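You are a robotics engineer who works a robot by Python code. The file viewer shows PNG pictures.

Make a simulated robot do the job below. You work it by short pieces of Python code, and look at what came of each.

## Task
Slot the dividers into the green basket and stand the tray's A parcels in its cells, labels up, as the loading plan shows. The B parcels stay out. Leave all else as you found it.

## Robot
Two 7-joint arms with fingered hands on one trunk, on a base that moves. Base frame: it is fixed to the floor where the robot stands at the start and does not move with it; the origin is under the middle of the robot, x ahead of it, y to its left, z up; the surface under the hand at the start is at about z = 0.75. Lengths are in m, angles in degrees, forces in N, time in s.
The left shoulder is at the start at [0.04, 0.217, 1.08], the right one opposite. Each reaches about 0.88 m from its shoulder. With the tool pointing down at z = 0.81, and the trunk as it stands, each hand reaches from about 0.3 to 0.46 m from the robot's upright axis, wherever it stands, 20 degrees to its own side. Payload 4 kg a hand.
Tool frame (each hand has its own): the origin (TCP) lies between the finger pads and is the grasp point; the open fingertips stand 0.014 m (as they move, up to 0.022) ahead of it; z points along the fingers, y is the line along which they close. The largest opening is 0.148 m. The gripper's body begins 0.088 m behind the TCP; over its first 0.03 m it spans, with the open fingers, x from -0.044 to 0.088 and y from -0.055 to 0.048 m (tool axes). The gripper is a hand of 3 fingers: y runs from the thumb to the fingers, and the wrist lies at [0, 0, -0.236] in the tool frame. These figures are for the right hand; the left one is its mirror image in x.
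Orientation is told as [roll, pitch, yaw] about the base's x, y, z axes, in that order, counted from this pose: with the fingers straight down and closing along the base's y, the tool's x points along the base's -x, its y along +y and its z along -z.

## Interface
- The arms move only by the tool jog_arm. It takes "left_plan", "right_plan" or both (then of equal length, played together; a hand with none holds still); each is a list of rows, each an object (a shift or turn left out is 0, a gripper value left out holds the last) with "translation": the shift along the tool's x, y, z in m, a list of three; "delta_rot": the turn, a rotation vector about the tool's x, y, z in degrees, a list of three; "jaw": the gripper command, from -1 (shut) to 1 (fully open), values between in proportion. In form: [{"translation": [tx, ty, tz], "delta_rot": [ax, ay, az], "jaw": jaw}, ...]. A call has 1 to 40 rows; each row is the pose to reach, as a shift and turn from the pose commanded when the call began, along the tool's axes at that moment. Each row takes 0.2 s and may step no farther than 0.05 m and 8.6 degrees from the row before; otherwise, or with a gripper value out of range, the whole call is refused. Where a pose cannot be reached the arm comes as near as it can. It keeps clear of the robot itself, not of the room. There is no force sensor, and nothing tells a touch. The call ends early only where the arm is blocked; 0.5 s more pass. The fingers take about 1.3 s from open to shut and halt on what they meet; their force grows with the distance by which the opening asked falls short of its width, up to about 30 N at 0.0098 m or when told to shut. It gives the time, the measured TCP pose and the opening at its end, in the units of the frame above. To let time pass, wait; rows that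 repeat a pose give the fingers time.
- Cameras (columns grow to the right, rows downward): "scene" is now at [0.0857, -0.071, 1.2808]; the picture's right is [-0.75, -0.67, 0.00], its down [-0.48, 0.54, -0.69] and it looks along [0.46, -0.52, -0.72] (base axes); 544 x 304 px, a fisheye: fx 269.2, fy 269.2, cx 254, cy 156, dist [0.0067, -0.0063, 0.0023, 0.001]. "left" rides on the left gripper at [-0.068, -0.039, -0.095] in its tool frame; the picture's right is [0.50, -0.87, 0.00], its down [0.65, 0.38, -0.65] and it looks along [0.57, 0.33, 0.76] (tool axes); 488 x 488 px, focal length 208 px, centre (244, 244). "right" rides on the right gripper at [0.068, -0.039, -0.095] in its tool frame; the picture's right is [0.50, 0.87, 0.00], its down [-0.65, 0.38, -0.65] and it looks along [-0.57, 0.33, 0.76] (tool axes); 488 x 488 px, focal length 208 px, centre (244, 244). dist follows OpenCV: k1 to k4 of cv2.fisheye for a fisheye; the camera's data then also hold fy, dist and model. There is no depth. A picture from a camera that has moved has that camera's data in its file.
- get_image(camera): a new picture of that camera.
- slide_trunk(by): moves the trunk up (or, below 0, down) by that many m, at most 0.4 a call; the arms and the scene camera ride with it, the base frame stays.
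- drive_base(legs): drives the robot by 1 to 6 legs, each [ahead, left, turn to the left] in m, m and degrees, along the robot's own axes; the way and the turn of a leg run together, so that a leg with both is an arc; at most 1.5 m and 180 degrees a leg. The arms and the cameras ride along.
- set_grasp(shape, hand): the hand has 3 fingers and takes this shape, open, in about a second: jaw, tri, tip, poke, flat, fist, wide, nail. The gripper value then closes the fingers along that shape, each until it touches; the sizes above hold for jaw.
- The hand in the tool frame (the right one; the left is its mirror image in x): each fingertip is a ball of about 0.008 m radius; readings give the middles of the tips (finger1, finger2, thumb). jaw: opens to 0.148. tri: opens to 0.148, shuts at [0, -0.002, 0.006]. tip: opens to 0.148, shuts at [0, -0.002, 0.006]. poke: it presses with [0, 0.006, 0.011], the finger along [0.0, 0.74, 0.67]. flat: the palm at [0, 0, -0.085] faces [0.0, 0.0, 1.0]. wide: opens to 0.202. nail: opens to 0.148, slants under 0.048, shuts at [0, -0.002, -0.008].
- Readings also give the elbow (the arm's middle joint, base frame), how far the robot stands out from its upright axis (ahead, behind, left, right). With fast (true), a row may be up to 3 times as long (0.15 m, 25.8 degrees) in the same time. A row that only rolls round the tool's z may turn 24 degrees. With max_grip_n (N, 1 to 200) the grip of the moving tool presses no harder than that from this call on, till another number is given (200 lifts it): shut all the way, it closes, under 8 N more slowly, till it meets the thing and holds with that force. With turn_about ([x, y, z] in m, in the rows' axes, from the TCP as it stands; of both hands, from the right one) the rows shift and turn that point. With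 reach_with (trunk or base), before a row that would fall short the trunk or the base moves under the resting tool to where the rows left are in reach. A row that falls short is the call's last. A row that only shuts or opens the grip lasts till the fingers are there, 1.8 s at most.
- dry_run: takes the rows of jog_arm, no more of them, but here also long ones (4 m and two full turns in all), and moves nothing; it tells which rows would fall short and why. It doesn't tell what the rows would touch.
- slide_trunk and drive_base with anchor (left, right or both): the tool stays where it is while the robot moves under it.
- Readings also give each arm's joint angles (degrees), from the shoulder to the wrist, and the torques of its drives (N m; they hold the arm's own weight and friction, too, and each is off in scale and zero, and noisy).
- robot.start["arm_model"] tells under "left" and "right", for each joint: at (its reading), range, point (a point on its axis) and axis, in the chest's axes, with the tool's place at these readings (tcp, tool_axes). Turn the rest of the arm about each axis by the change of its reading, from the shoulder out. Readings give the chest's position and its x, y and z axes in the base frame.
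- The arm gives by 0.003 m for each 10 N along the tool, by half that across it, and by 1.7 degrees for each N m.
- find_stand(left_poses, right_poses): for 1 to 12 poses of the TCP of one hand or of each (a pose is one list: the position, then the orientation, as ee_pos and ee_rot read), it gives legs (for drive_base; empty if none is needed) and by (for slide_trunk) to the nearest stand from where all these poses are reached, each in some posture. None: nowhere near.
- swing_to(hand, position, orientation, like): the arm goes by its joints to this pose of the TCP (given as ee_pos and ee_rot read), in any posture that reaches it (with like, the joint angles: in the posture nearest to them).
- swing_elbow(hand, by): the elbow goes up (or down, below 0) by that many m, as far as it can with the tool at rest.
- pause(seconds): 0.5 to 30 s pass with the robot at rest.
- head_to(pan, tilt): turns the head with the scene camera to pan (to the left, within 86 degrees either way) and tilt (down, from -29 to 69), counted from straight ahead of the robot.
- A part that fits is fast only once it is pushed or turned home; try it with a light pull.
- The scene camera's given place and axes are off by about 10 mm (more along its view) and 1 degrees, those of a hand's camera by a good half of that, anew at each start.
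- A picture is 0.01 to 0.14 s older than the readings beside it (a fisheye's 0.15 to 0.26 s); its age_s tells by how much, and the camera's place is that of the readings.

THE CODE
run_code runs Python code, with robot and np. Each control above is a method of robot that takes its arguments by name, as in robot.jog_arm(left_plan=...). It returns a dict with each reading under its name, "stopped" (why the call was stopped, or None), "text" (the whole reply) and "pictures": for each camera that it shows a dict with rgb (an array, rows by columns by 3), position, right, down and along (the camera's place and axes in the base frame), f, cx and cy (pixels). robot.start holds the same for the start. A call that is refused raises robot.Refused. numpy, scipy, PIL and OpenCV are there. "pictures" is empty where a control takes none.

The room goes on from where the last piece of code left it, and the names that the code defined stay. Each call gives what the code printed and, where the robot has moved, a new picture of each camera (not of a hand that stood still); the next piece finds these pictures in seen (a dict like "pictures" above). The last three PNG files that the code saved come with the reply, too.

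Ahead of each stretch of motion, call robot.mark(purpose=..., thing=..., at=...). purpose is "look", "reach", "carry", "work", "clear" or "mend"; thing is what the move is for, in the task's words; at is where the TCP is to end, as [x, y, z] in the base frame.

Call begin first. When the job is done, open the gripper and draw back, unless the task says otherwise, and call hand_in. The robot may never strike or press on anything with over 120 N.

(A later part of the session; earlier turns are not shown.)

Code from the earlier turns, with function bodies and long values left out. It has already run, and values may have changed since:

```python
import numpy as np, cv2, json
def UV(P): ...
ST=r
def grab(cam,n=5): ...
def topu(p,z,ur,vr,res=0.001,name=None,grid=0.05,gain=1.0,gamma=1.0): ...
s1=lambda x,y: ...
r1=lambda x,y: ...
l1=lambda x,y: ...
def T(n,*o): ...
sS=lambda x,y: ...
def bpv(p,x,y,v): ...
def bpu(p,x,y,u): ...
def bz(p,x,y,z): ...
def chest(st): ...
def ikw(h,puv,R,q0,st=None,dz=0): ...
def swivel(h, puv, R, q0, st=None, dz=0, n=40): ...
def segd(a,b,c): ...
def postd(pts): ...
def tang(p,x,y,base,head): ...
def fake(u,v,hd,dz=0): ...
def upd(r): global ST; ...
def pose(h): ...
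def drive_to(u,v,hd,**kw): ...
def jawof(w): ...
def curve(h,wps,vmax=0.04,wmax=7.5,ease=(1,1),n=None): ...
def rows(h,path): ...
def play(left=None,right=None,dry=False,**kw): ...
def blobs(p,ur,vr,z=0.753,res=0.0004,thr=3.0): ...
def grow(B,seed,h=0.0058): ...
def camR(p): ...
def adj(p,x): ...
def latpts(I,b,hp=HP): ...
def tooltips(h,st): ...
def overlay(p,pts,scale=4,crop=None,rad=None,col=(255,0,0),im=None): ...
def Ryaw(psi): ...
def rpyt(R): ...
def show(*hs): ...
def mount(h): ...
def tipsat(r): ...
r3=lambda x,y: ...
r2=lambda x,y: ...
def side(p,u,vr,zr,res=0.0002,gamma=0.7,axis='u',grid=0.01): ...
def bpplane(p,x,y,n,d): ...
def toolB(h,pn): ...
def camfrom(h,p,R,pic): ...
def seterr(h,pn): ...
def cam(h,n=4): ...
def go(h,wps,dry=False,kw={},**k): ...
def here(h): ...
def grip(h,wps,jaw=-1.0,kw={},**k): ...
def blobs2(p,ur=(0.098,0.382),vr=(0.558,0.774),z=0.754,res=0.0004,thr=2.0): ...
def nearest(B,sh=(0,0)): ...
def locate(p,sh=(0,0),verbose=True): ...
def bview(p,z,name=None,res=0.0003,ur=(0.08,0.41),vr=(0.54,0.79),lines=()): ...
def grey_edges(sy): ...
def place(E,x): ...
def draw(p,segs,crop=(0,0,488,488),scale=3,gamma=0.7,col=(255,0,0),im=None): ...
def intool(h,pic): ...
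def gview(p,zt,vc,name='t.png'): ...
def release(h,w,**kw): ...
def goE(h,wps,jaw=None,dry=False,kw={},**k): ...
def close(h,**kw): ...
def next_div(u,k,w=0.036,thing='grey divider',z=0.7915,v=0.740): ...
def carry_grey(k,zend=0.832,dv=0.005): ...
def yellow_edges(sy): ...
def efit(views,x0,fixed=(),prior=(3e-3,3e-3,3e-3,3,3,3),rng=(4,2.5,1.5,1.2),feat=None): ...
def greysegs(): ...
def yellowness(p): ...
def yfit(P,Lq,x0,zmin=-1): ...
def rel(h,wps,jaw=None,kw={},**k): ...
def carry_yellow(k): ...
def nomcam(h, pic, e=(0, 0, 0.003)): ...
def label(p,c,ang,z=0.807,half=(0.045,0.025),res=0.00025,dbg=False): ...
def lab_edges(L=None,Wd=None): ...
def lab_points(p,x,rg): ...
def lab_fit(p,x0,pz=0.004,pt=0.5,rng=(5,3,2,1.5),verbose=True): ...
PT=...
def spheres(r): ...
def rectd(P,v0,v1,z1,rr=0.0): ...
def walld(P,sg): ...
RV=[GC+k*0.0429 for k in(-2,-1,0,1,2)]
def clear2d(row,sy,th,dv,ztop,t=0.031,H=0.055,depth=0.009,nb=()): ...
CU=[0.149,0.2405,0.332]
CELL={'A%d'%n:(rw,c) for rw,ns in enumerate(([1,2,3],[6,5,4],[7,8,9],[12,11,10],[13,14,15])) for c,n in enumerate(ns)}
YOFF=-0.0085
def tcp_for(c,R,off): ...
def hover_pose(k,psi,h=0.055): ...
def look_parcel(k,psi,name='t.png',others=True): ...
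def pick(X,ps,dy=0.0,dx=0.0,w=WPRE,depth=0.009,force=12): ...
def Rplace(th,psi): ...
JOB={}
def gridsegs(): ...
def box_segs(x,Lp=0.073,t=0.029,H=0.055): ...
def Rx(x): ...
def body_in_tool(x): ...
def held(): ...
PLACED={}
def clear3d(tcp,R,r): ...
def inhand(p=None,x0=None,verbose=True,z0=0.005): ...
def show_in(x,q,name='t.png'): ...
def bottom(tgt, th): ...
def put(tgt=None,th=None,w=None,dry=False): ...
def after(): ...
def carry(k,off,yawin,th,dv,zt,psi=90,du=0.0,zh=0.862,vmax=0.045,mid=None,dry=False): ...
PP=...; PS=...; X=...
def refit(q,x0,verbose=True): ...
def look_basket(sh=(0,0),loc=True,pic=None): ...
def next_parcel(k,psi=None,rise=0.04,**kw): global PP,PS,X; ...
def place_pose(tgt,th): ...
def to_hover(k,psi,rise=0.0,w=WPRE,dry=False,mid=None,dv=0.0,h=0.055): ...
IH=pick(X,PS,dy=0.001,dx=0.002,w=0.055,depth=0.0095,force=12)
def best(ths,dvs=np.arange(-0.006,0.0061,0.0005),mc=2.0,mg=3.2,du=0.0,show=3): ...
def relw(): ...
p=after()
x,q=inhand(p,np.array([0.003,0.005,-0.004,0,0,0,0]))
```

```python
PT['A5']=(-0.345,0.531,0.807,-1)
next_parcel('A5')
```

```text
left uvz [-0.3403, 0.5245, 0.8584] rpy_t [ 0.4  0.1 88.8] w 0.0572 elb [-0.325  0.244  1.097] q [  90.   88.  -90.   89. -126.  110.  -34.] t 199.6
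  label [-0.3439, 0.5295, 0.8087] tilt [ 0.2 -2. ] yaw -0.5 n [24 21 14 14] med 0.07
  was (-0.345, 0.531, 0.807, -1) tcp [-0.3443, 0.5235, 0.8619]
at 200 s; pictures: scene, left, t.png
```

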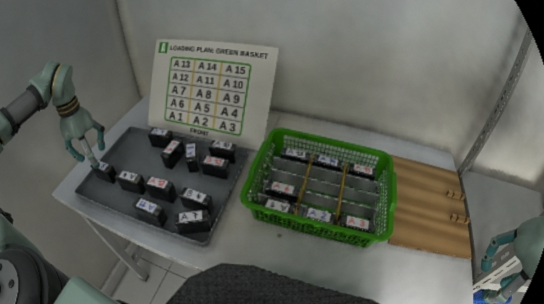

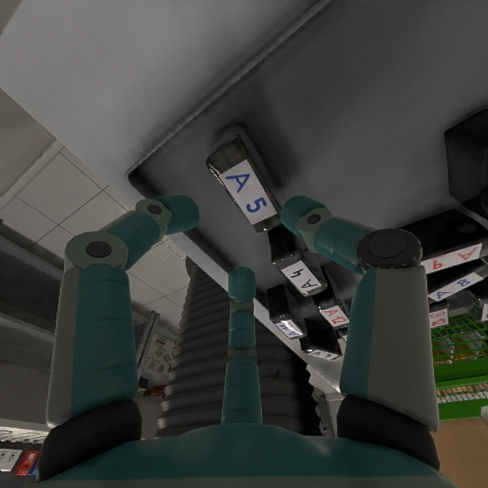

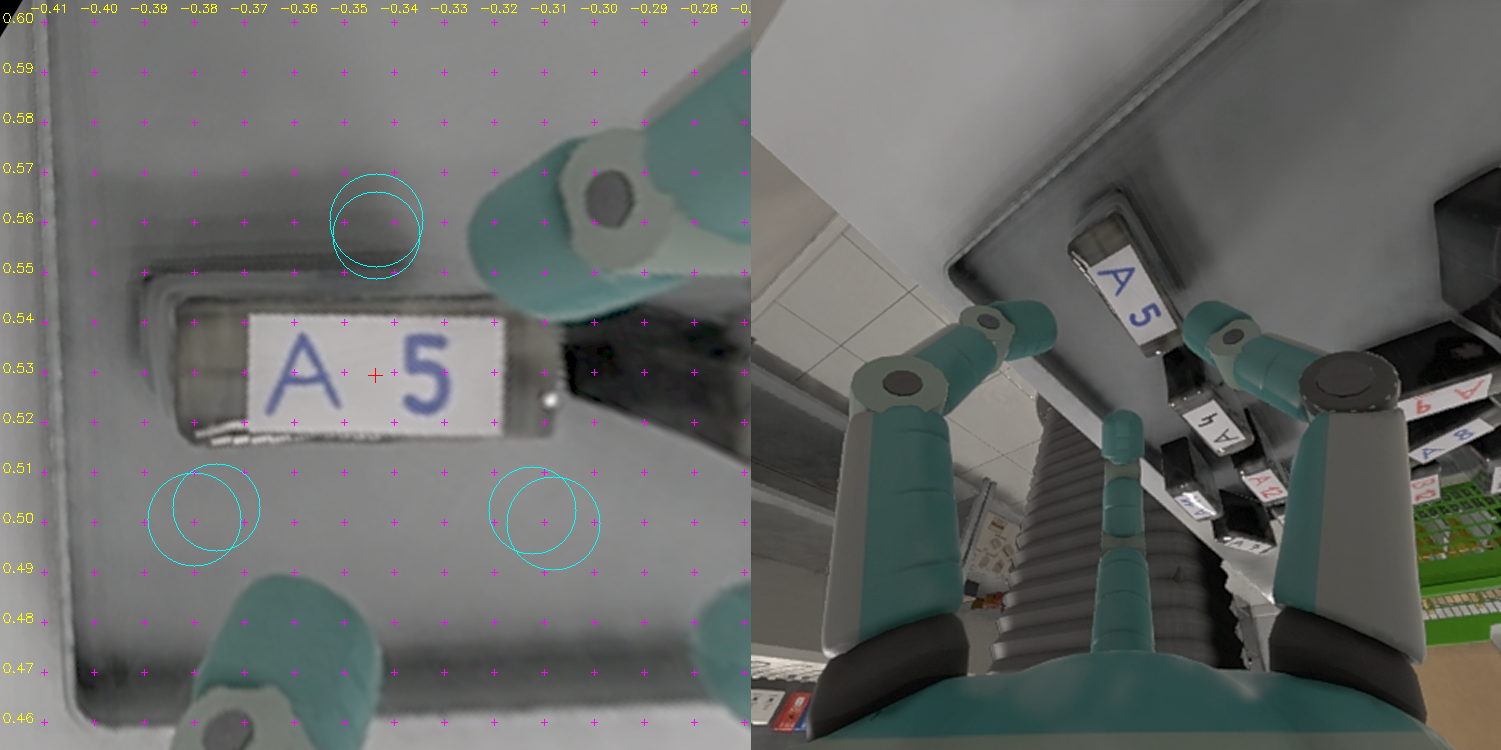

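```python
IH=pick(X,PS+1,dy=0.001,dx=0.001,w=0.055,depth=0.0095,force=12)
```

```text
left uvz [-0.3421, 0.5246, 0.8012] rpy_t [-0.1 -0.1 90.4] w 0.0415 elb [-0.323  0.246  1.088] q [  83.   87.  -93.   88. -119.   96.  -26.] t 202.1
[[-0.0203, 0.014, 0.0031], [0.0203, 0.0149, 0.0055], [-0.0005, -0.0301, 0.0056]]
  label [-0.0007, 0.0055, 0.0044] tilt [-0.7 -1.1] yaw -1.9 n [24 24 14 14] med 0.06
at 202 s; pictures: scene, left, t.png
```

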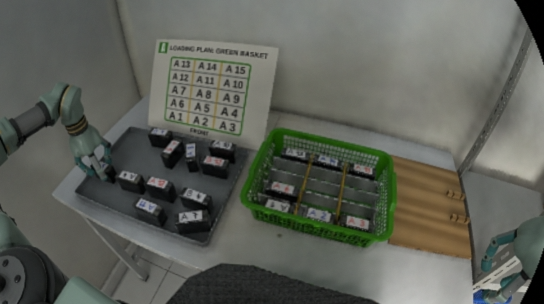

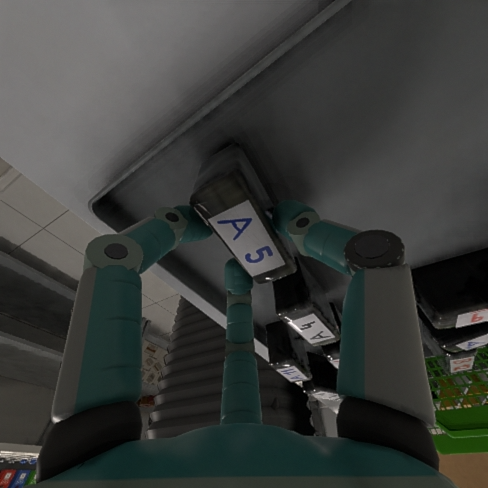

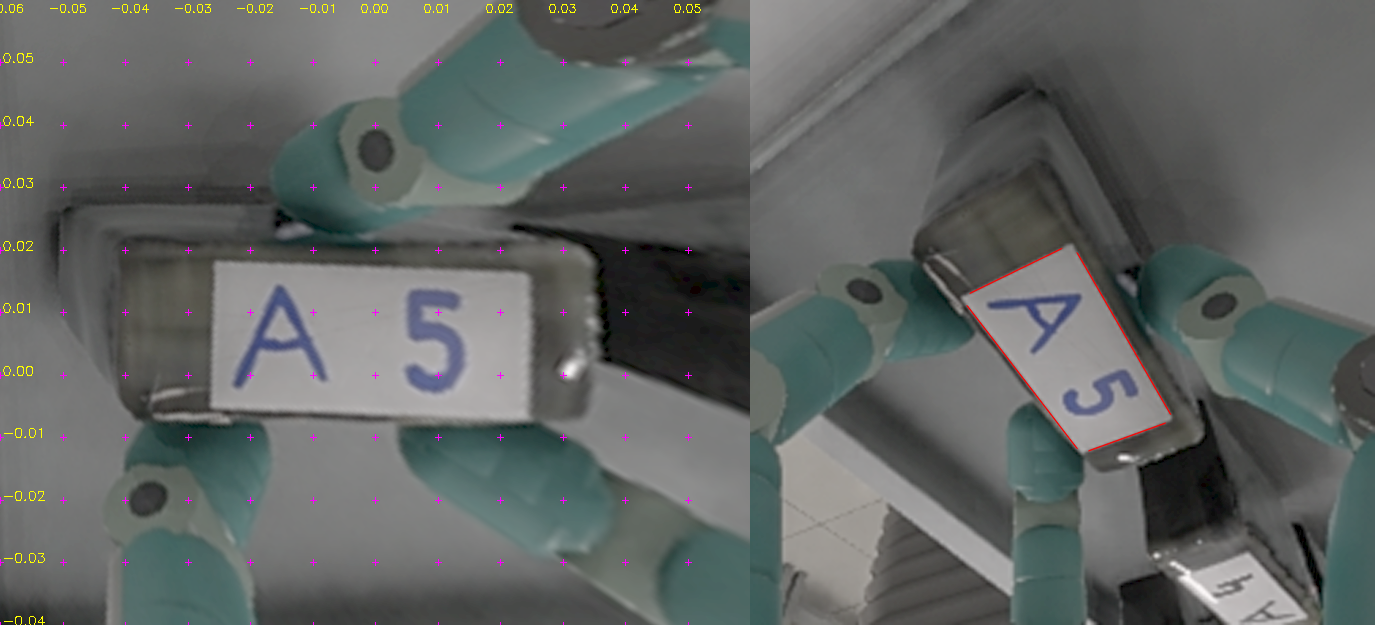

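```python
EL=(np.array([-0.006,-0.003,0.002]),np.eye(3))
if carry('A5',off=(-0.003,-0.0085,-0.005),yawin=-0.3,th=1.5,dv=0.003,zt=0.820):
    JOB.update(bo=(-0.0021,0.0012,1.7),x=IH,H=0.051,t=0.030)
    p=look_basket()
    TG,TH=best([2,4,5])
```

```text
left uvz [0.25, 0.618, 0.857] rpy_t [ 1.3  0.  90.4] w 0.0379 elb [-0.023  0.548  1.063] q [  84.   16.  -82.   96. -135.  120.   41.] t 207.0
locate: n 128 of 135 rms 0.24 shift mm [-1.224 -0.653 -0.629] deg [ 0.192 -0.119  0.041] i -17.0 22.0 j -16.0 9.0
left tool in basket frame [0.2429, 0.6147, 0.8584] [ 1.11  0.12 90.39] err mm [-7.005 -3.298  1.376] [ 0.192 -0.119  0.041]
  label [-0.0005, 0.0068, 0.0049] tilt [-3.5 -1.8] yaw -1.1 n [24 22 14  8] med 0.08
  in-hand change mm/deg [0.2 1.4 0.5] [-2.8 -0.8  0.8] [[-0.0141, 0.0132, 0.0033], [0.0146, 0.0128, 0.0033], [-0.0005, -0.0301, 0.0056]]
  held [0.2403, 0.6229, 0.8629, -4.5996, -1.9773, 1.0268] target [0.2405, 0.6253, 0.82]
[0.2405, 0.6258, 0.8218] 5
  tcp [0.243, 0.6176, 0.8172] [ 1.5 -0.3 89.4] w 0.0488 clear {'wall': 37.8, 'side': 96.4, 'div': 7.6, 'A2': 2.0} bottom centre dv -0.9 z above floor 14.9; at divider top gaps front 5.5 back 3.3
[0.2405, 0.6248, 0.8228] 4
  tcp [0.243, 0.6167, 0.8181] [ 0.5 -0.3 89.4] w 0.0488 clear {'wall': 36.5, 'side': 96.5, 'div': 8.8, 'A2': 2.0} bottom centre dv -1.1 z above floor 16.1; at divider top gaps front 5.0 back 4.0
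[0.2405, 0.6253, 0.8228] 4
  tcp [0.243, 0.6172, 0.8181] [ 0.5 -0.3 89.4] w 0.0488 clear {'wall': 37.0, 'side': 96.5, 'div': 8.8, 'A2': 2.3} bottom centre dv -0.6 z above floor 16.1; at divider top gaps front 5.5 back 3.5
at 207 s; pictures: scene, left, t.png
```

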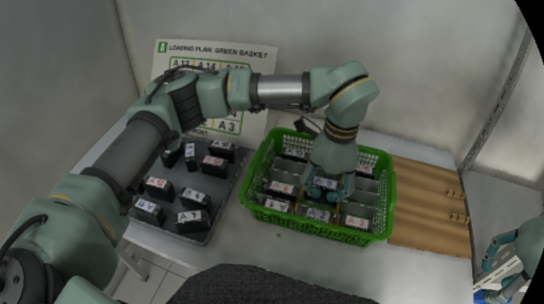

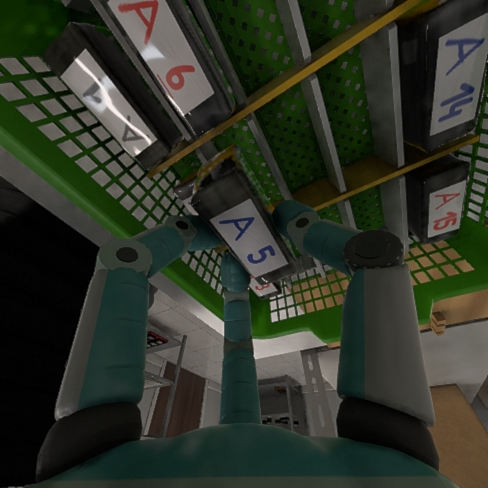

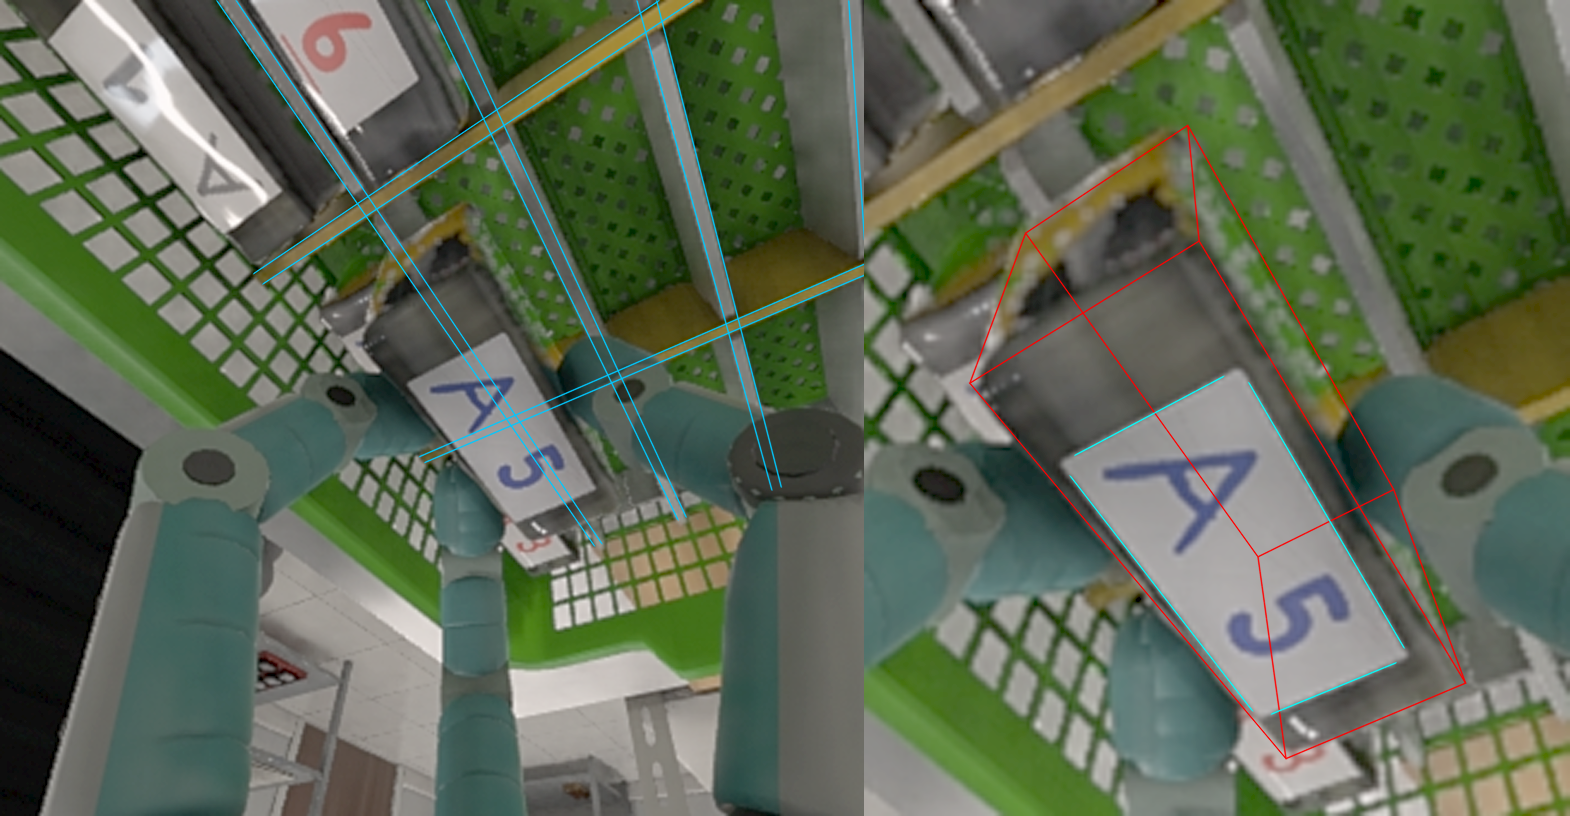

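```python
p=put((0.2403,0.6255,0.821),5)
```

```text
tcp [0.2428, 0.6173, 0.8164] [ 1.5 -0.3 89.4] w 0.0488 clear {'wall': 37.4, 'side': 96.5, 'div': 6.7, 'A2': 1.2} bottom centre dv -1.2 z above floor 14.1; at divider top gaps front 5.3 back 3.6
left uvz [0.2497, 0.6211, 0.8118] rpy_t [ 1.6 -0.5 89.2] w 0.0381 elb [-0.018  0.545  1.035] q [  80.   15.  -84.   94. -137.  116.   40.] t 208.6
left uvz [0.2498, 0.6211, 0.8123] rpy_t [ 1.6 -0.4 89.3] w 0.05 elb [-0.015  0.545  1.036] q [  81.   15.  -84.   94. -137.  117.   40.] t 209.8
locate: n 93 of 97 rms 0.34 shift mm [ 0.107 -0.79   2.933] deg [ 0.168  0.087 -0.004] i -16.0 22.0 j -10.0 10.0
  label [0.2446, 0.6231, 0.8076] tilt [ 0.8 -0.9] yaw -2.3 n [24 24 14 13] med 0.06
  cell 0.2405 0.6223
at 210 s; pictures: scene, left, t0.png
```

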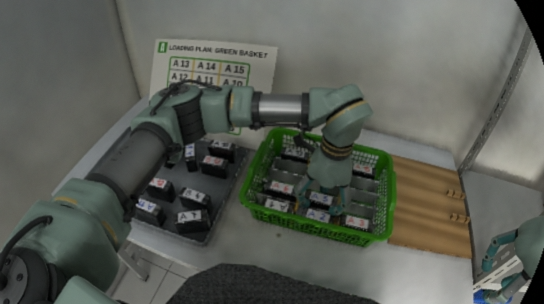

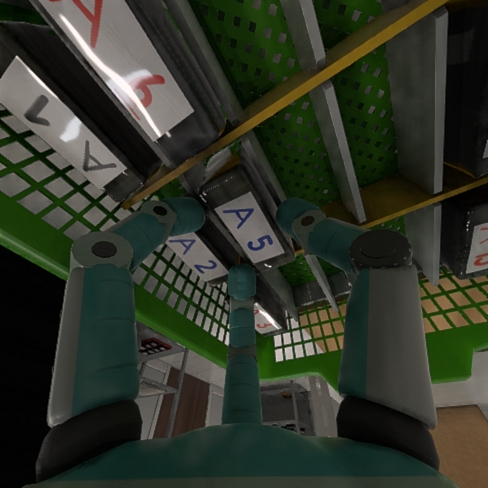

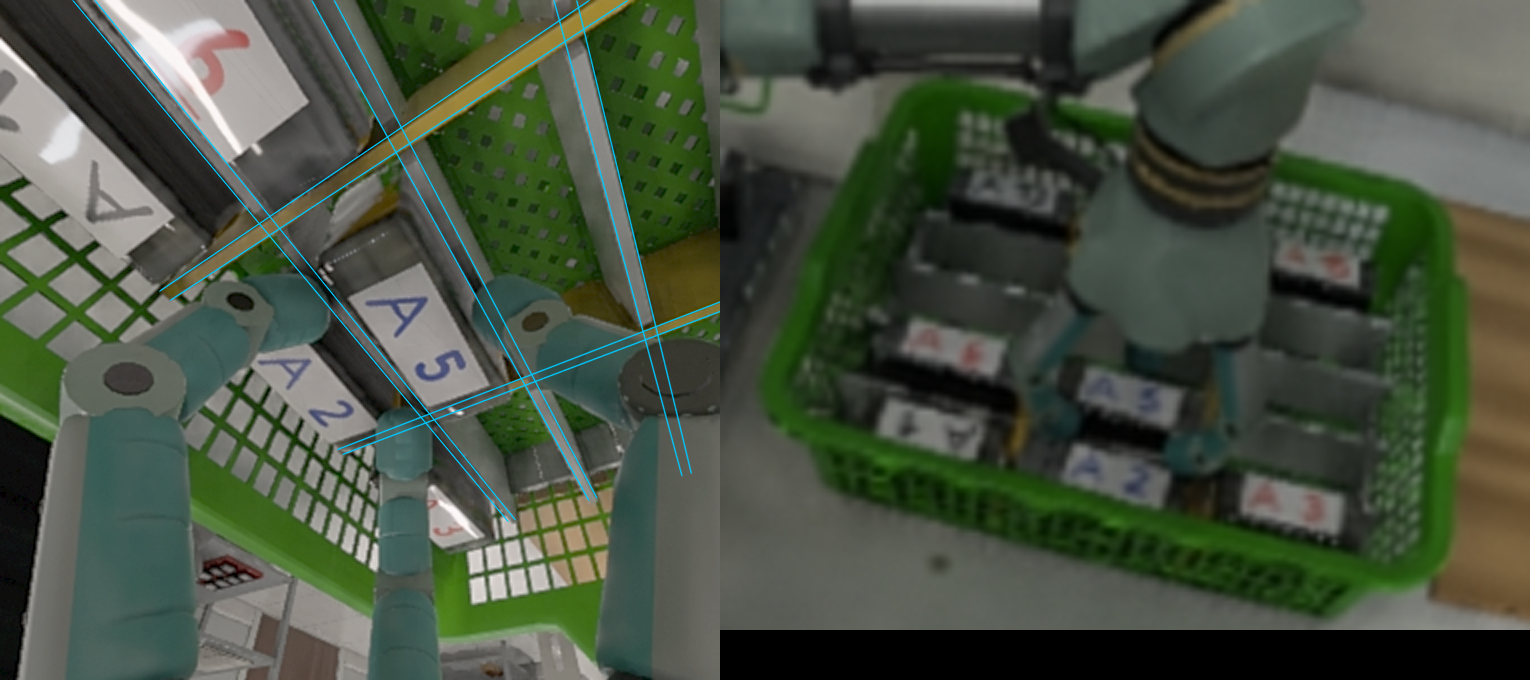

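```python
PT['A4']=(-0.2315,0.5255,0.810,8)
next_parcel('A4')
```

```text
left uvz [-0.2289, 0.5179, 0.8622] rpy_t [ 0.3  0.2 97.9] w 0.0562 elb [-0.32   0.255  1.085] q [  85.   86.  -83.  110. -126.  113.   -3.] t 213.6
  label [-0.233, 0.5285, 0.8109] tilt [ 0.1 -0.2] yaw 6.0 n [24 24 14 14] med 0.07
  was (-0.2315, 0.5255, 0.81, 8) tcp [-0.2329, 0.5169, 0.8657]
at 214 s; pictures: scene, left, t.png
```

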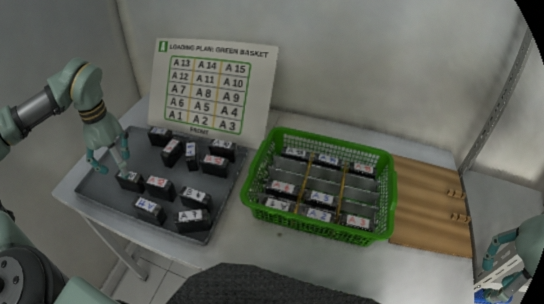

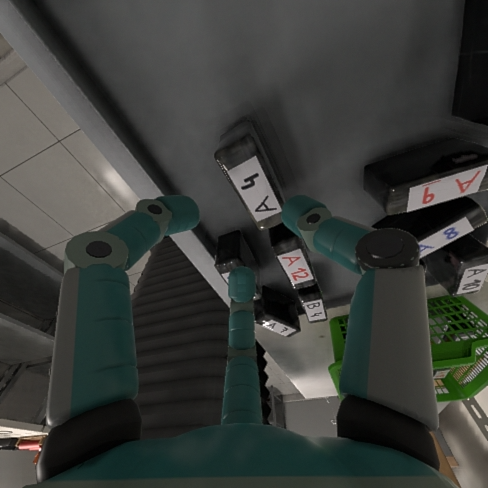

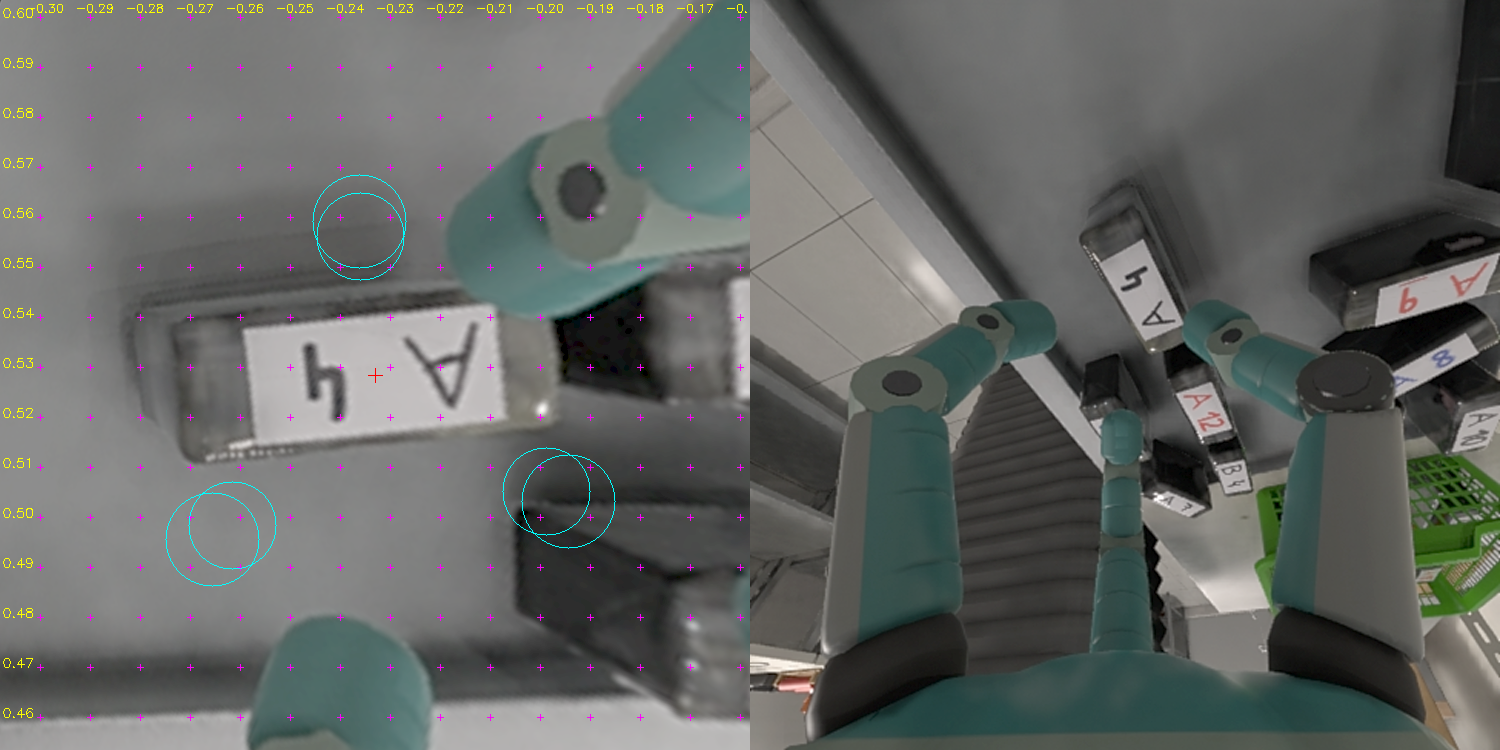

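```python
IH=pick(X,PS,dy=0.001,dx=0.0015,w=0.055,depth=0.0095,force=12)
```

```text
left uvz [-0.2279, 0.5223, 0.805] rpy_t [-0.  -0.1 96.2] w 0.0412 elb [-0.32   0.256  1.077] q [  77.   85.  -85.  109. -124.   99.    2.] t 216.0
[[-0.0263, 0.0156, 0.0059], [0.0228, 0.0142, 0.007], [0.0, -0.0324, 0.0067]]
  label [0.0008, 0.0058, 0.0023] tilt [0. 0.] yaw 0.2 n [24 24 14 14] med 0.06
at 216 s; pictures: scene, left, t.png
```

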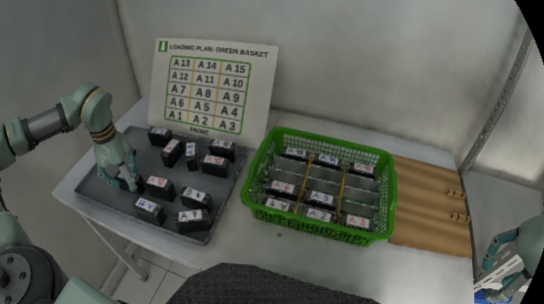

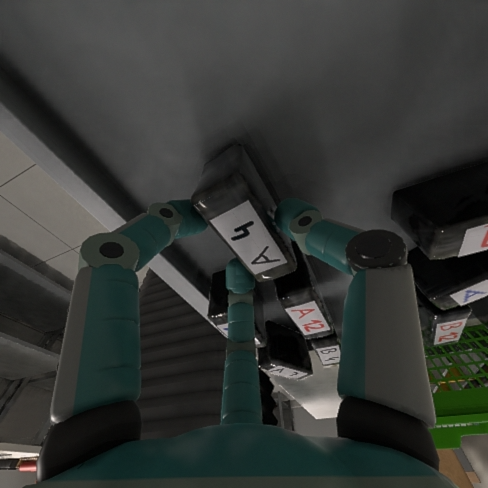

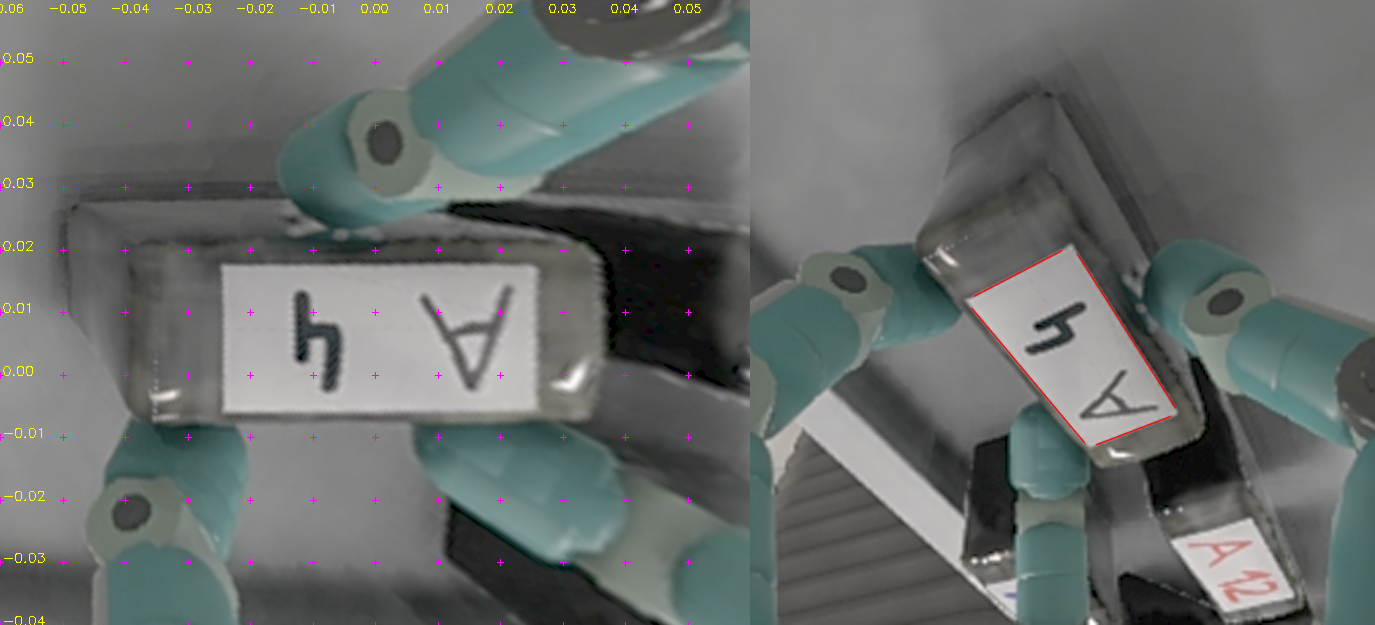

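```python
EL=(np.array([-0.0068,-0.003,0.002]),np.eye(3))
if carry('A4',off=(-0.001,-0.0085,-0.003),yawin=0.0,th=1.5,dv=0.003,zt=0.824,zh=0.866):
    JOB.update(bo=(-0.0018,0.0012,0.1),x=IH,H=0.0535,t=0.030)
    p=look_basket()
    TG,TH=best([2,4,5],mc=1.3)
```

```text
left uvz [0.3405, 0.6204, 0.8603] rpy_t [ 1.6 -0.3 90.1] w 0.0385 elb [0.068 0.551 1.063] q [  85.    1.  -81.   82. -137.  122.   40.] t 220.9
locate: n 93 of 104 rms 0.3 shift mm [-0.865 -1.576 -0.603] deg [ 0.363  0.063 -0.031] i -1.0 22.0 j -10.0 9.0
left tool in basket frame [0.3327, 0.6164, 0.8614] [ 1.24 -0.36 90.02] err mm [-7.789 -4.03   1.053] [ 0.363  0.063 -0.031]
  label [-0.0008, 0.0089, 0.0025] tilt [-2.6 -3.1] yaw -1.2 n [24 22 14 10] med 0.06
  in-hand change mm/deg [-1.6  3.1  0.2] [-2.7 -3.1 -1.4] [[-0.018, 0.0099, 0.003], [0.0143, 0.0113, 0.0043], [0.0001, -0.0322, 0.0057]]
  held [0.3301, 0.6266, 0.8634, -3.891, -2.7419, -1.0285] target [0.332, 0.6253, 0.824]
[0.332, 0.6258, 0.8258] 5
  tcp [0.3347, 0.6156, 0.8238] [ 2.3 -1.7 91. ] w 0.0484 clear {'wall': 37.4, 'side': 8.9, 'div': 13.3, 'A3': 1.6} bottom centre dv -1.2 z above floor 16.4; at divider top gaps front 5.2 back 3.7
[0.332, 0.6253, 0.8263] 4
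  tcp [0.3347, 0.6152, 0.8241] [ 1.3 -1.6 91. ] w 0.0484 clear {'wall': 36.6, 'side': 8.9, 'div': 14.1, 'A3': 1.4} bottom centre dv -0.7 z above floor 17.1; at divider top gaps front 5.2 back 3.7
[0.332, 0.6258, 0.8263] 4
  tcp [0.3347, 0.6157, 0.8241] [ 1.3 -1.6 91. ] w 0.0484 clear {'wall': 37.1, 'side': 8.9, 'div': 14.2, 'A3': 1.7} bottom centre dv -0.2 z above floor 17.1; at divider top gaps front 5.7 back 3.2
at 221 s; pictures: scene, left, t.png
```

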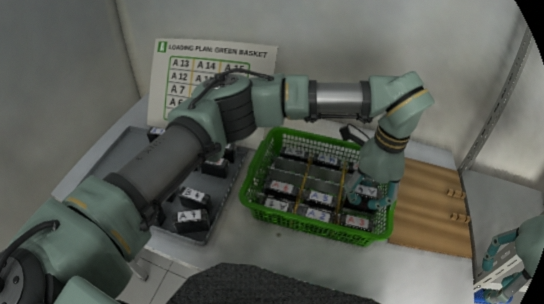

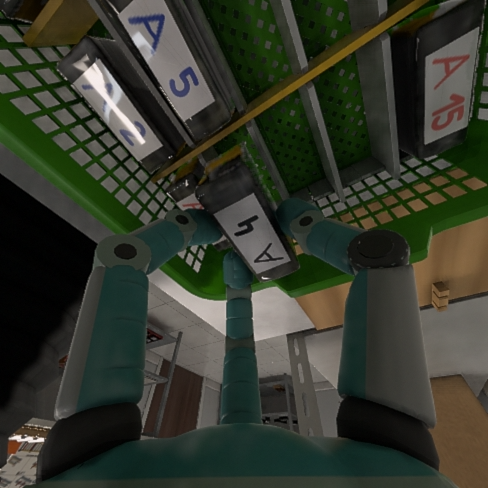

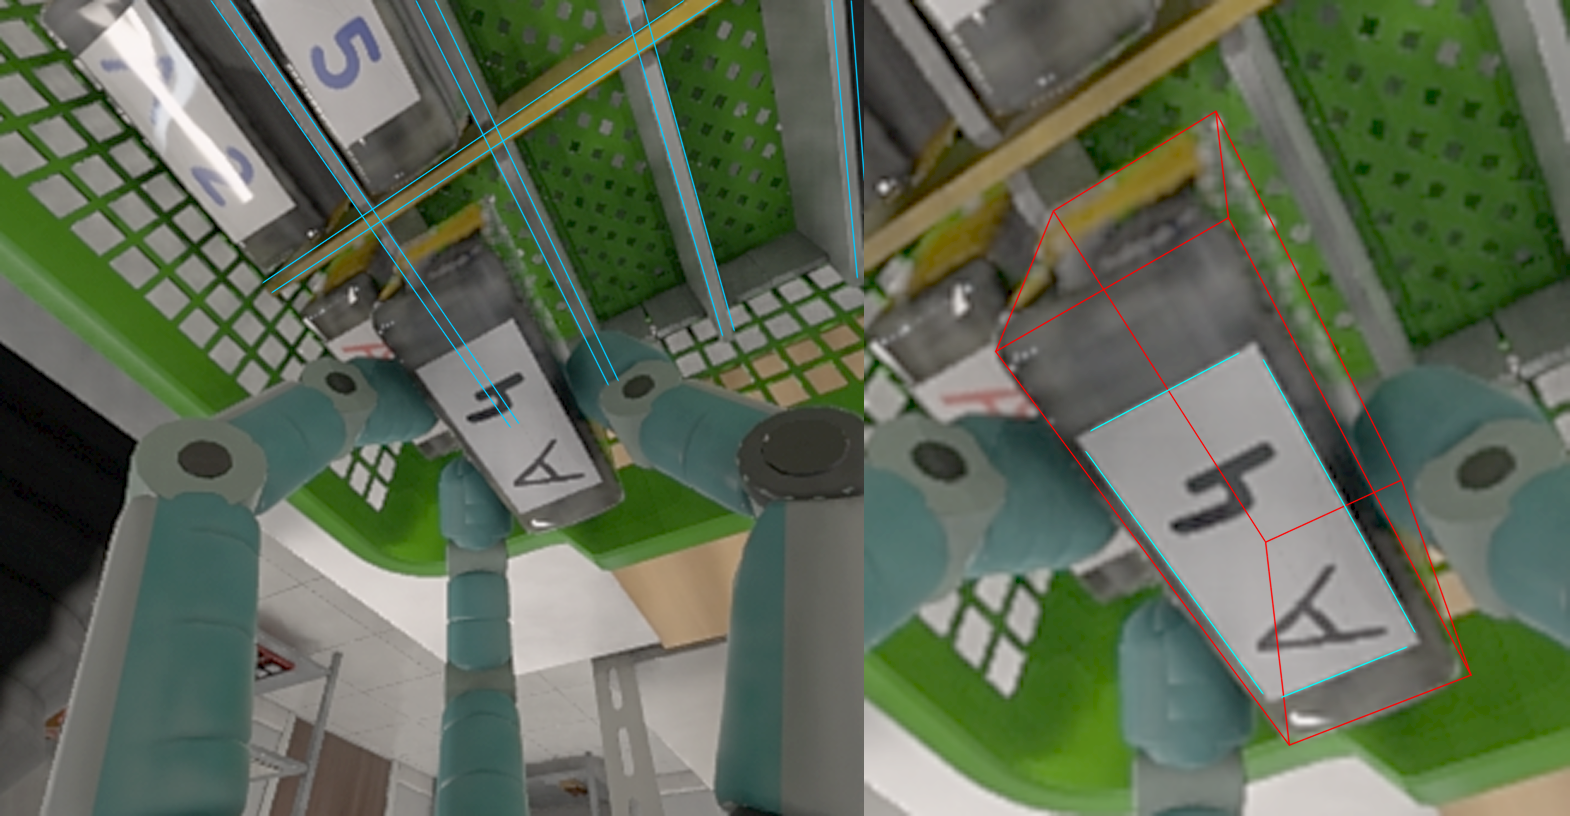

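```python
p=put((0.3318,0.6256,0.8255),5)
```

```text
tcp [0.3345, 0.6154, 0.8235] [ 2.3 -1.7 91. ] w 0.0484 clear {'wall': 37.1, 'side': 9.0, 'div': 12.9, 'A3': 1.2} bottom centre dv -1.4 z above floor 16.1; at divider top gaps front 5.0 back 3.9
left uvz [0.3406, 0.6188, 0.8202] rpy_t [ 2.6 -1.6 90.9] w 0.0385 elb [0.079 0.549 1.04 ] q [  81.    0.  -83.   80. -138.  120.   40.] t 222.3
left uvz [0.3412, 0.6186, 0.8203] rpy_t [ 2.5 -1.5 90.9] w 0.0472 elb [0.079 0.549 1.04 ] q [  81.    0.  -83.   80. -138.  120.   41.] t 223.5
locate: n 81 of 86 rms 0.33 shift mm [-0.21   1.157  1.359] deg [-0.019 -0.212  0.016] i 0.0 22.0 j -3.0 9.0
  label [0.3388, 0.6229, 0.8087] tilt [0.5 0. ] yaw 2.8 n [24 23 14 11] med 0.07
  cell 0.332 0.6223
at 224 s; pictures: scene, left, t0.png
```

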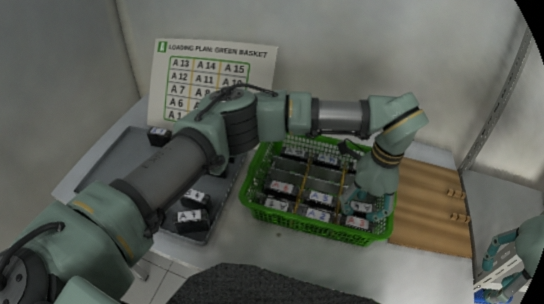

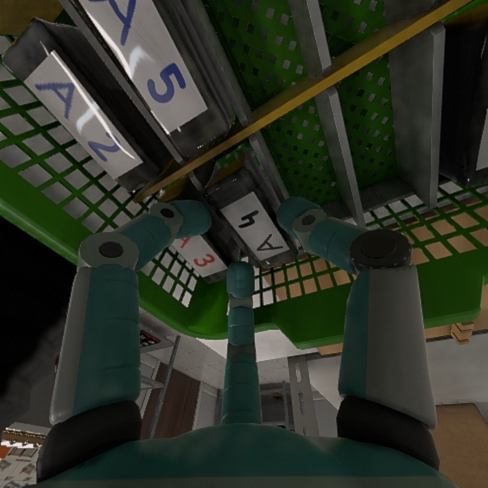

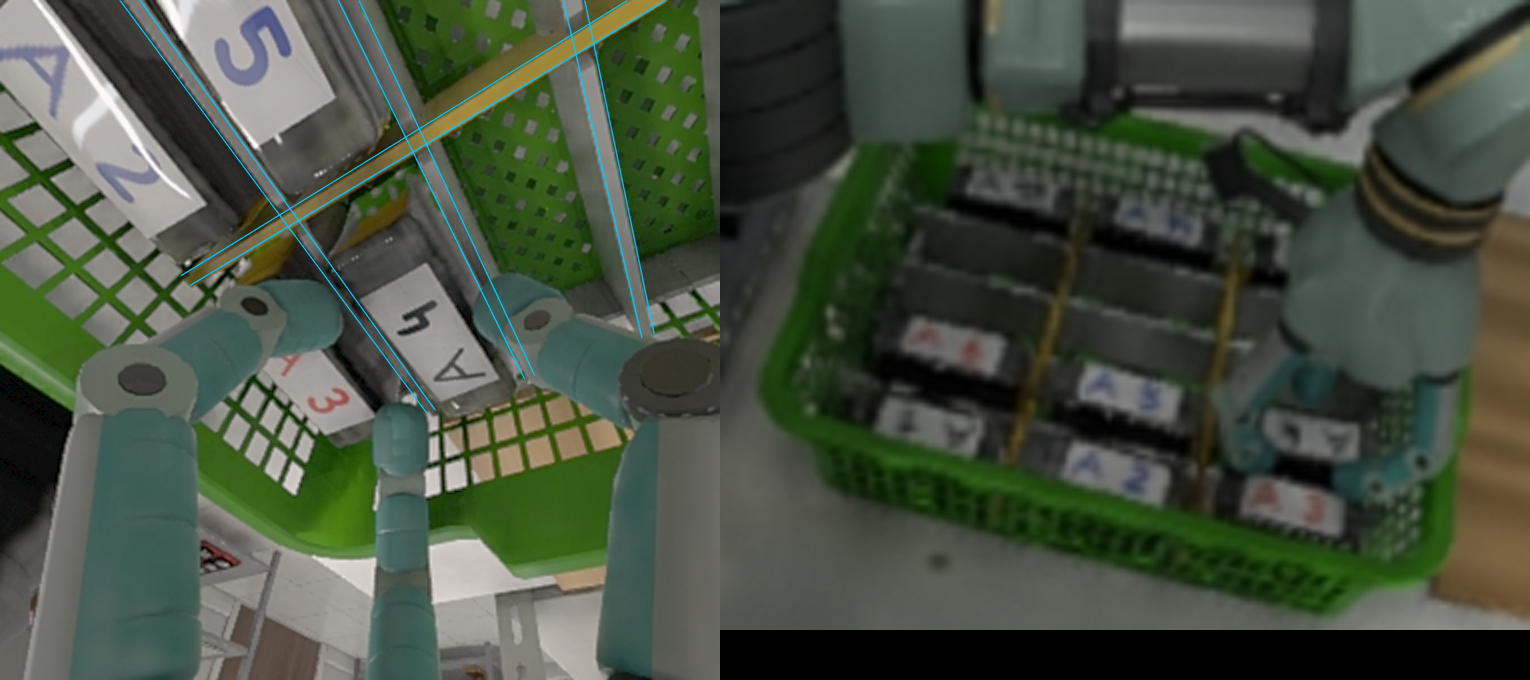

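```python
PT['B7']=(-0.2455,0.7085,0.807,4); PT.pop('B1',None)
def tray_clear(k,X,ps,dx,dy,w,depth,lim=8):
    R=Ryaw(ps); t=tcp_for(X,R,(dx,YOFF+dy,0.006-depth)); S=spheres(w/2+0.008); P=t+UV(S[:,:3]@R.T); out={}
    for j,(u,v,z,a) in PT.items():
        if j in PLACED: continue
        c,s=np.cos(np.radians(a)),np.sin(np.radians(a)); d=P[:,:2]-[u,v]; L=np.abs(d@[c,s]); T=np.abs(d@[-s,c])
        dd=(np.linalg.norm(np.c_[np.maximum(L-0.034,0),np.maximum(T-0.0115,0),np.maximum(P[:,2]-z+0.003,0)],axis=1)-0.003-S[:,3]+0.0005).min()*1000
        if dd<lim: out[j]=round(float(dd),1)
    return out
for k,ps in(('A9',178.5),('A9',-1.5),('A8',29),('A8',209)):
    for dx in(-0.008,-0.005,0,0.005,0.008):
        print(k,ps,dx,tray_clear(k,PT[k],ps,dx,0.001,0.051,0.009))
for k,ps in(('A7',120),('A7',-60),('A12',95),('A11',90.6),('A10',92.8),('A10',-87)):
    for dx in(-0.005,0,0.005):
        print(k,ps,dx,tray_clear(k,PT[k],ps,dx,0.001,0.051,0.009))
```

```text
A9 178.5 -0.008 {'A8': -0.6, 'A9': 1.3}
A9 178.5 -0.005 {'A8': -2.3, 'A9': 1.2}
A9 178.5 0 {'A8': -3.8, 'A9': 1.2}
A9 178.5 0.005 {'A8': -3.0, 'A9': 1.2}
A9 178.5 0.008 {'A8': -1.9, 'A9': 1.2}
A9 -1.5 -0.008 {'A9': 1.3, 'B7': -0.7}
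A9 -1.5 -0.005 {'A9': 1.2, 'B7': -2.0}
A9 -1.5 0 {'A9': 1.2, 'B7': -2.9}
A9 -1.5 0.005 {'A8': 6.8, 'A9': 1.2, 'B7': -2.5}
A9 -1.5 0.008 {'A8': 5.4, 'A9': 1.2, 'B7': -2.2}
A8 29 -0.008 {'B12': 7.4, 'A8': 1.3, 'A9': -0.6}
A8 29 -0.005 {'A8': 1.2, 'A9': -1.8}
A8 29 0 {'A8': 1.3, 'A9': -4.0}
A8 29 0.005 {'A8': 1.3, 'A9': -6.0}
A8 29 0.008 {'A8': 1.2, 'A9': -7.4}
A8 209 -0.008 {'B12': -3.4, 'A8': 1.3, 'A9': 7.9}
A8 209 -0.005 {'B12': -4.5, 'A8': 1.2}
A8 209 0 {'B12': -6.3, 'A8': 1.3}
A8 209 0.005 {'B12': -8.0, 'A8': 1.3}
A8 209 0.008 {'B12': -9.2, 'A8': 1.3}
A7 120 -0.005 {'A7': 1.2}
A7 120 0 {'A7': 1.2}
A7 120 0.005 {'A7': 1.2}
A7 -60 -0.005 {'B4': -1.5, 'A7': 1.3}
A7 -60 0 {'B4': -3.7, 'A7': 1.2}
A7 -60 0.005 {'B4': -4.4, 'A7': 1.2}
A12 95 -0.005 {'A12': 1.3}
A12 95 0 {'A12': 1.3}
A12 95 0.005 {'A12': 1.3}
A11 90.6 -0.005 {'A11': 1.3}
A11 90.6 0 {'A11': 1.2}
A11 90.6 0.005 {'A11': 1.2}
A10 92.8 -0.005 {'A10': 1.2}
A10 92.8 0 {'A10': 1.3}
A10 92.8 0.005 {'A10': 1.2}
A10 -87 -0.005 {'A10': 1.1, 'B12': 7.3}
A10 -87 0 {'A10': 1.1, 'B12': 7.2}
A10 -87 0.005 {'A10': 1.2, 'B12': 7.1}
at 224 s; pictures: none, as the robot has not moved
```

```python
_p=PT['A8']; PT['A8']=(_p[0]+0.003,_p[1]-0.005,_p[2],_p[3])
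next_parcel('A8',psi=29,w=0.053)
PT['A8']=(X[0],X[1],X[2],X[5]+X[6])
for j in('A9','B12','A10'):
    try:
        u,v,z,a=PT[j]; d=label(PP,(u,v),a,z); x=lab_fit(PP,[d['c'][0],d['c'][1],z,0,0,0,d['ang']],pz=0.002,rng=(3,2,1.5)); print(j,PT[j])
    except Exception as e: print(j,e)
```

```text
left uvz [-0.1151, 0.6663, 0.8595] rpy_t [-0.1  0.1 28.8] w 0.0523 elb [-0.248  0.417  1.104] q [  93.   58.  -94.   90. -122.  107.  -61.] t 227.5
  label [-0.1218, 0.6716, 0.8078] tilt [-0.  -1.6] yaw 119.3 n [18 22 14 12] med 0.07
  was (-0.1125, 0.668, 0.808, 119) tcp [-0.1191, 0.6653, 0.863]
  label [-0.1811, 0.6769, 0.8079] tilt [ 0.1 -0. ] yaw -1.4 n [12  6  0  0] med 0.06
A9 (-0.177, 0.666, 0.81, 88.5)
  label [-0.0431, 0.657, 0.8052] tilt [ 0.2 -0. ] yaw 4.6 n [24 14 14  2] med 0.09
B12 (-0.0375, 0.6585, 0.806, 4)
  label [-0.0448, 0.7146, 0.8101] tilt [ 0.4 -1.3] yaw 3.1 n [24 24 14 14] med 0.11
A10 (-0.04, 0.716, 0.812, 2.8)
at 227 s; pictures: scene, left, t.png
```

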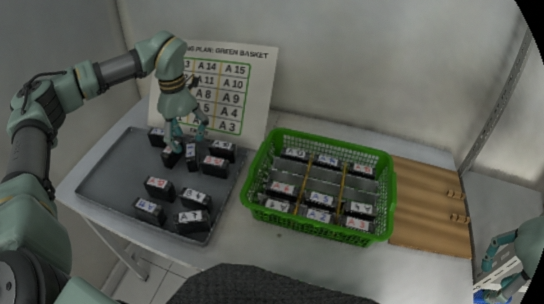

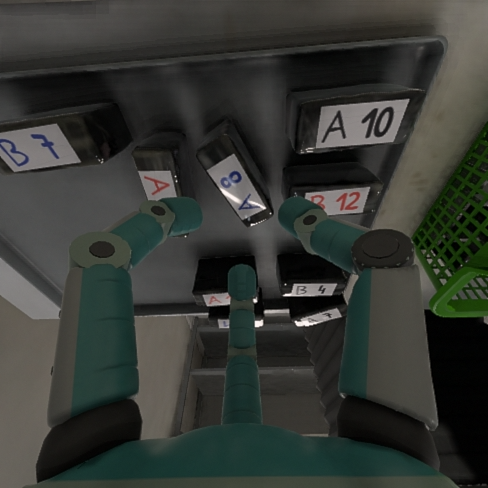

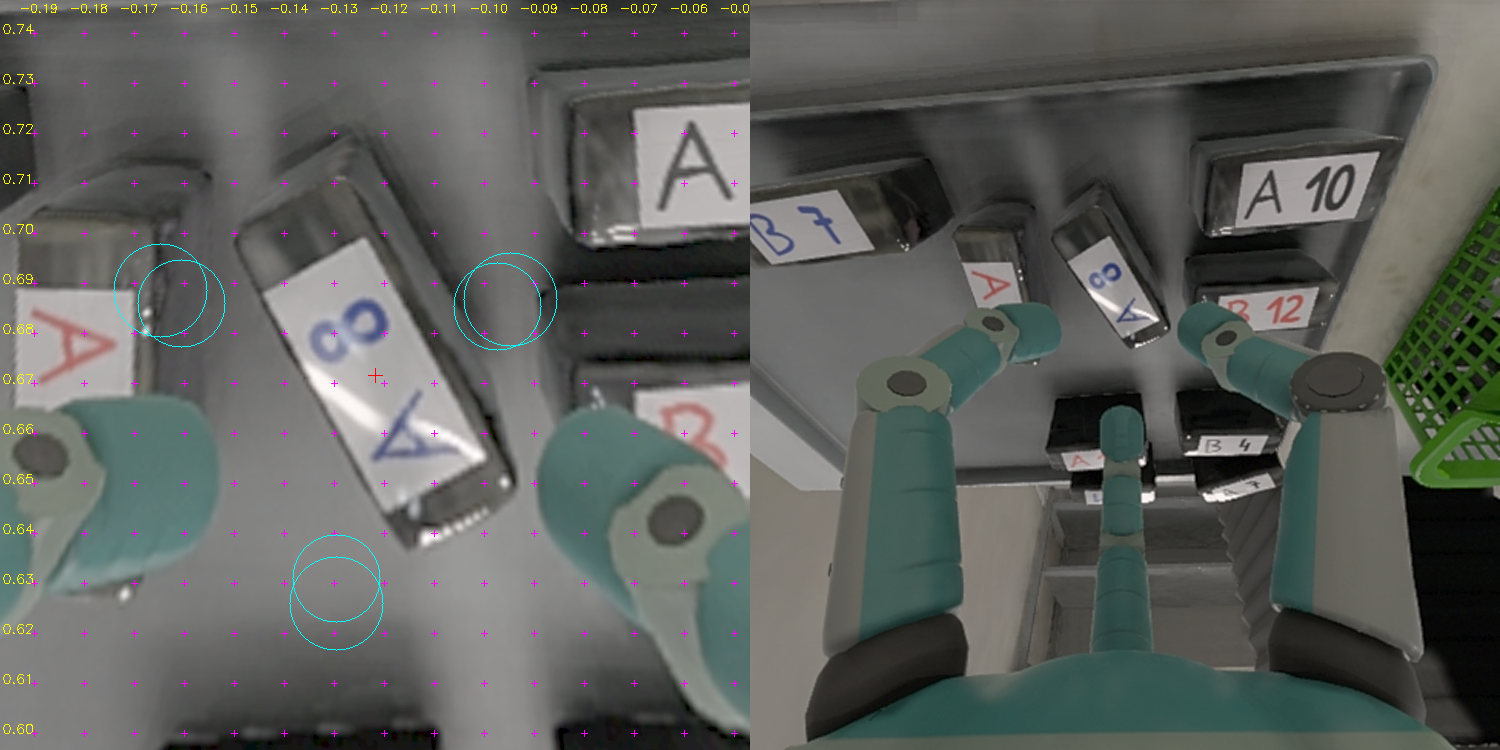

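```python
print(PS)
IH=pick(X,PS,dy=0.0026,dx=-0.004,w=0.0495,depth=0.009,force=12)
```

```text
29.33696027478632
left uvz [-0.1211, 0.6632, 0.8025] rpy_t [-0.1  0.3 29.4] w 0.0426 elb [-0.249  0.416  1.076] q [  86.   58.  -94.   90. -122.   99.  -58.] t 229.8
[[-0.0213, 0.0145, 0.0047], [0.0205, 0.0144, 0.0052], [0.0006, -0.0307, 0.0057]]
  label [-0.0064, 0.0065, 0.0039] tilt [ 4.8 -0.2] yaw -0.1 n [20 21  3  5] med 0.11
at 230 s; pictures: scene, left, t.png
```

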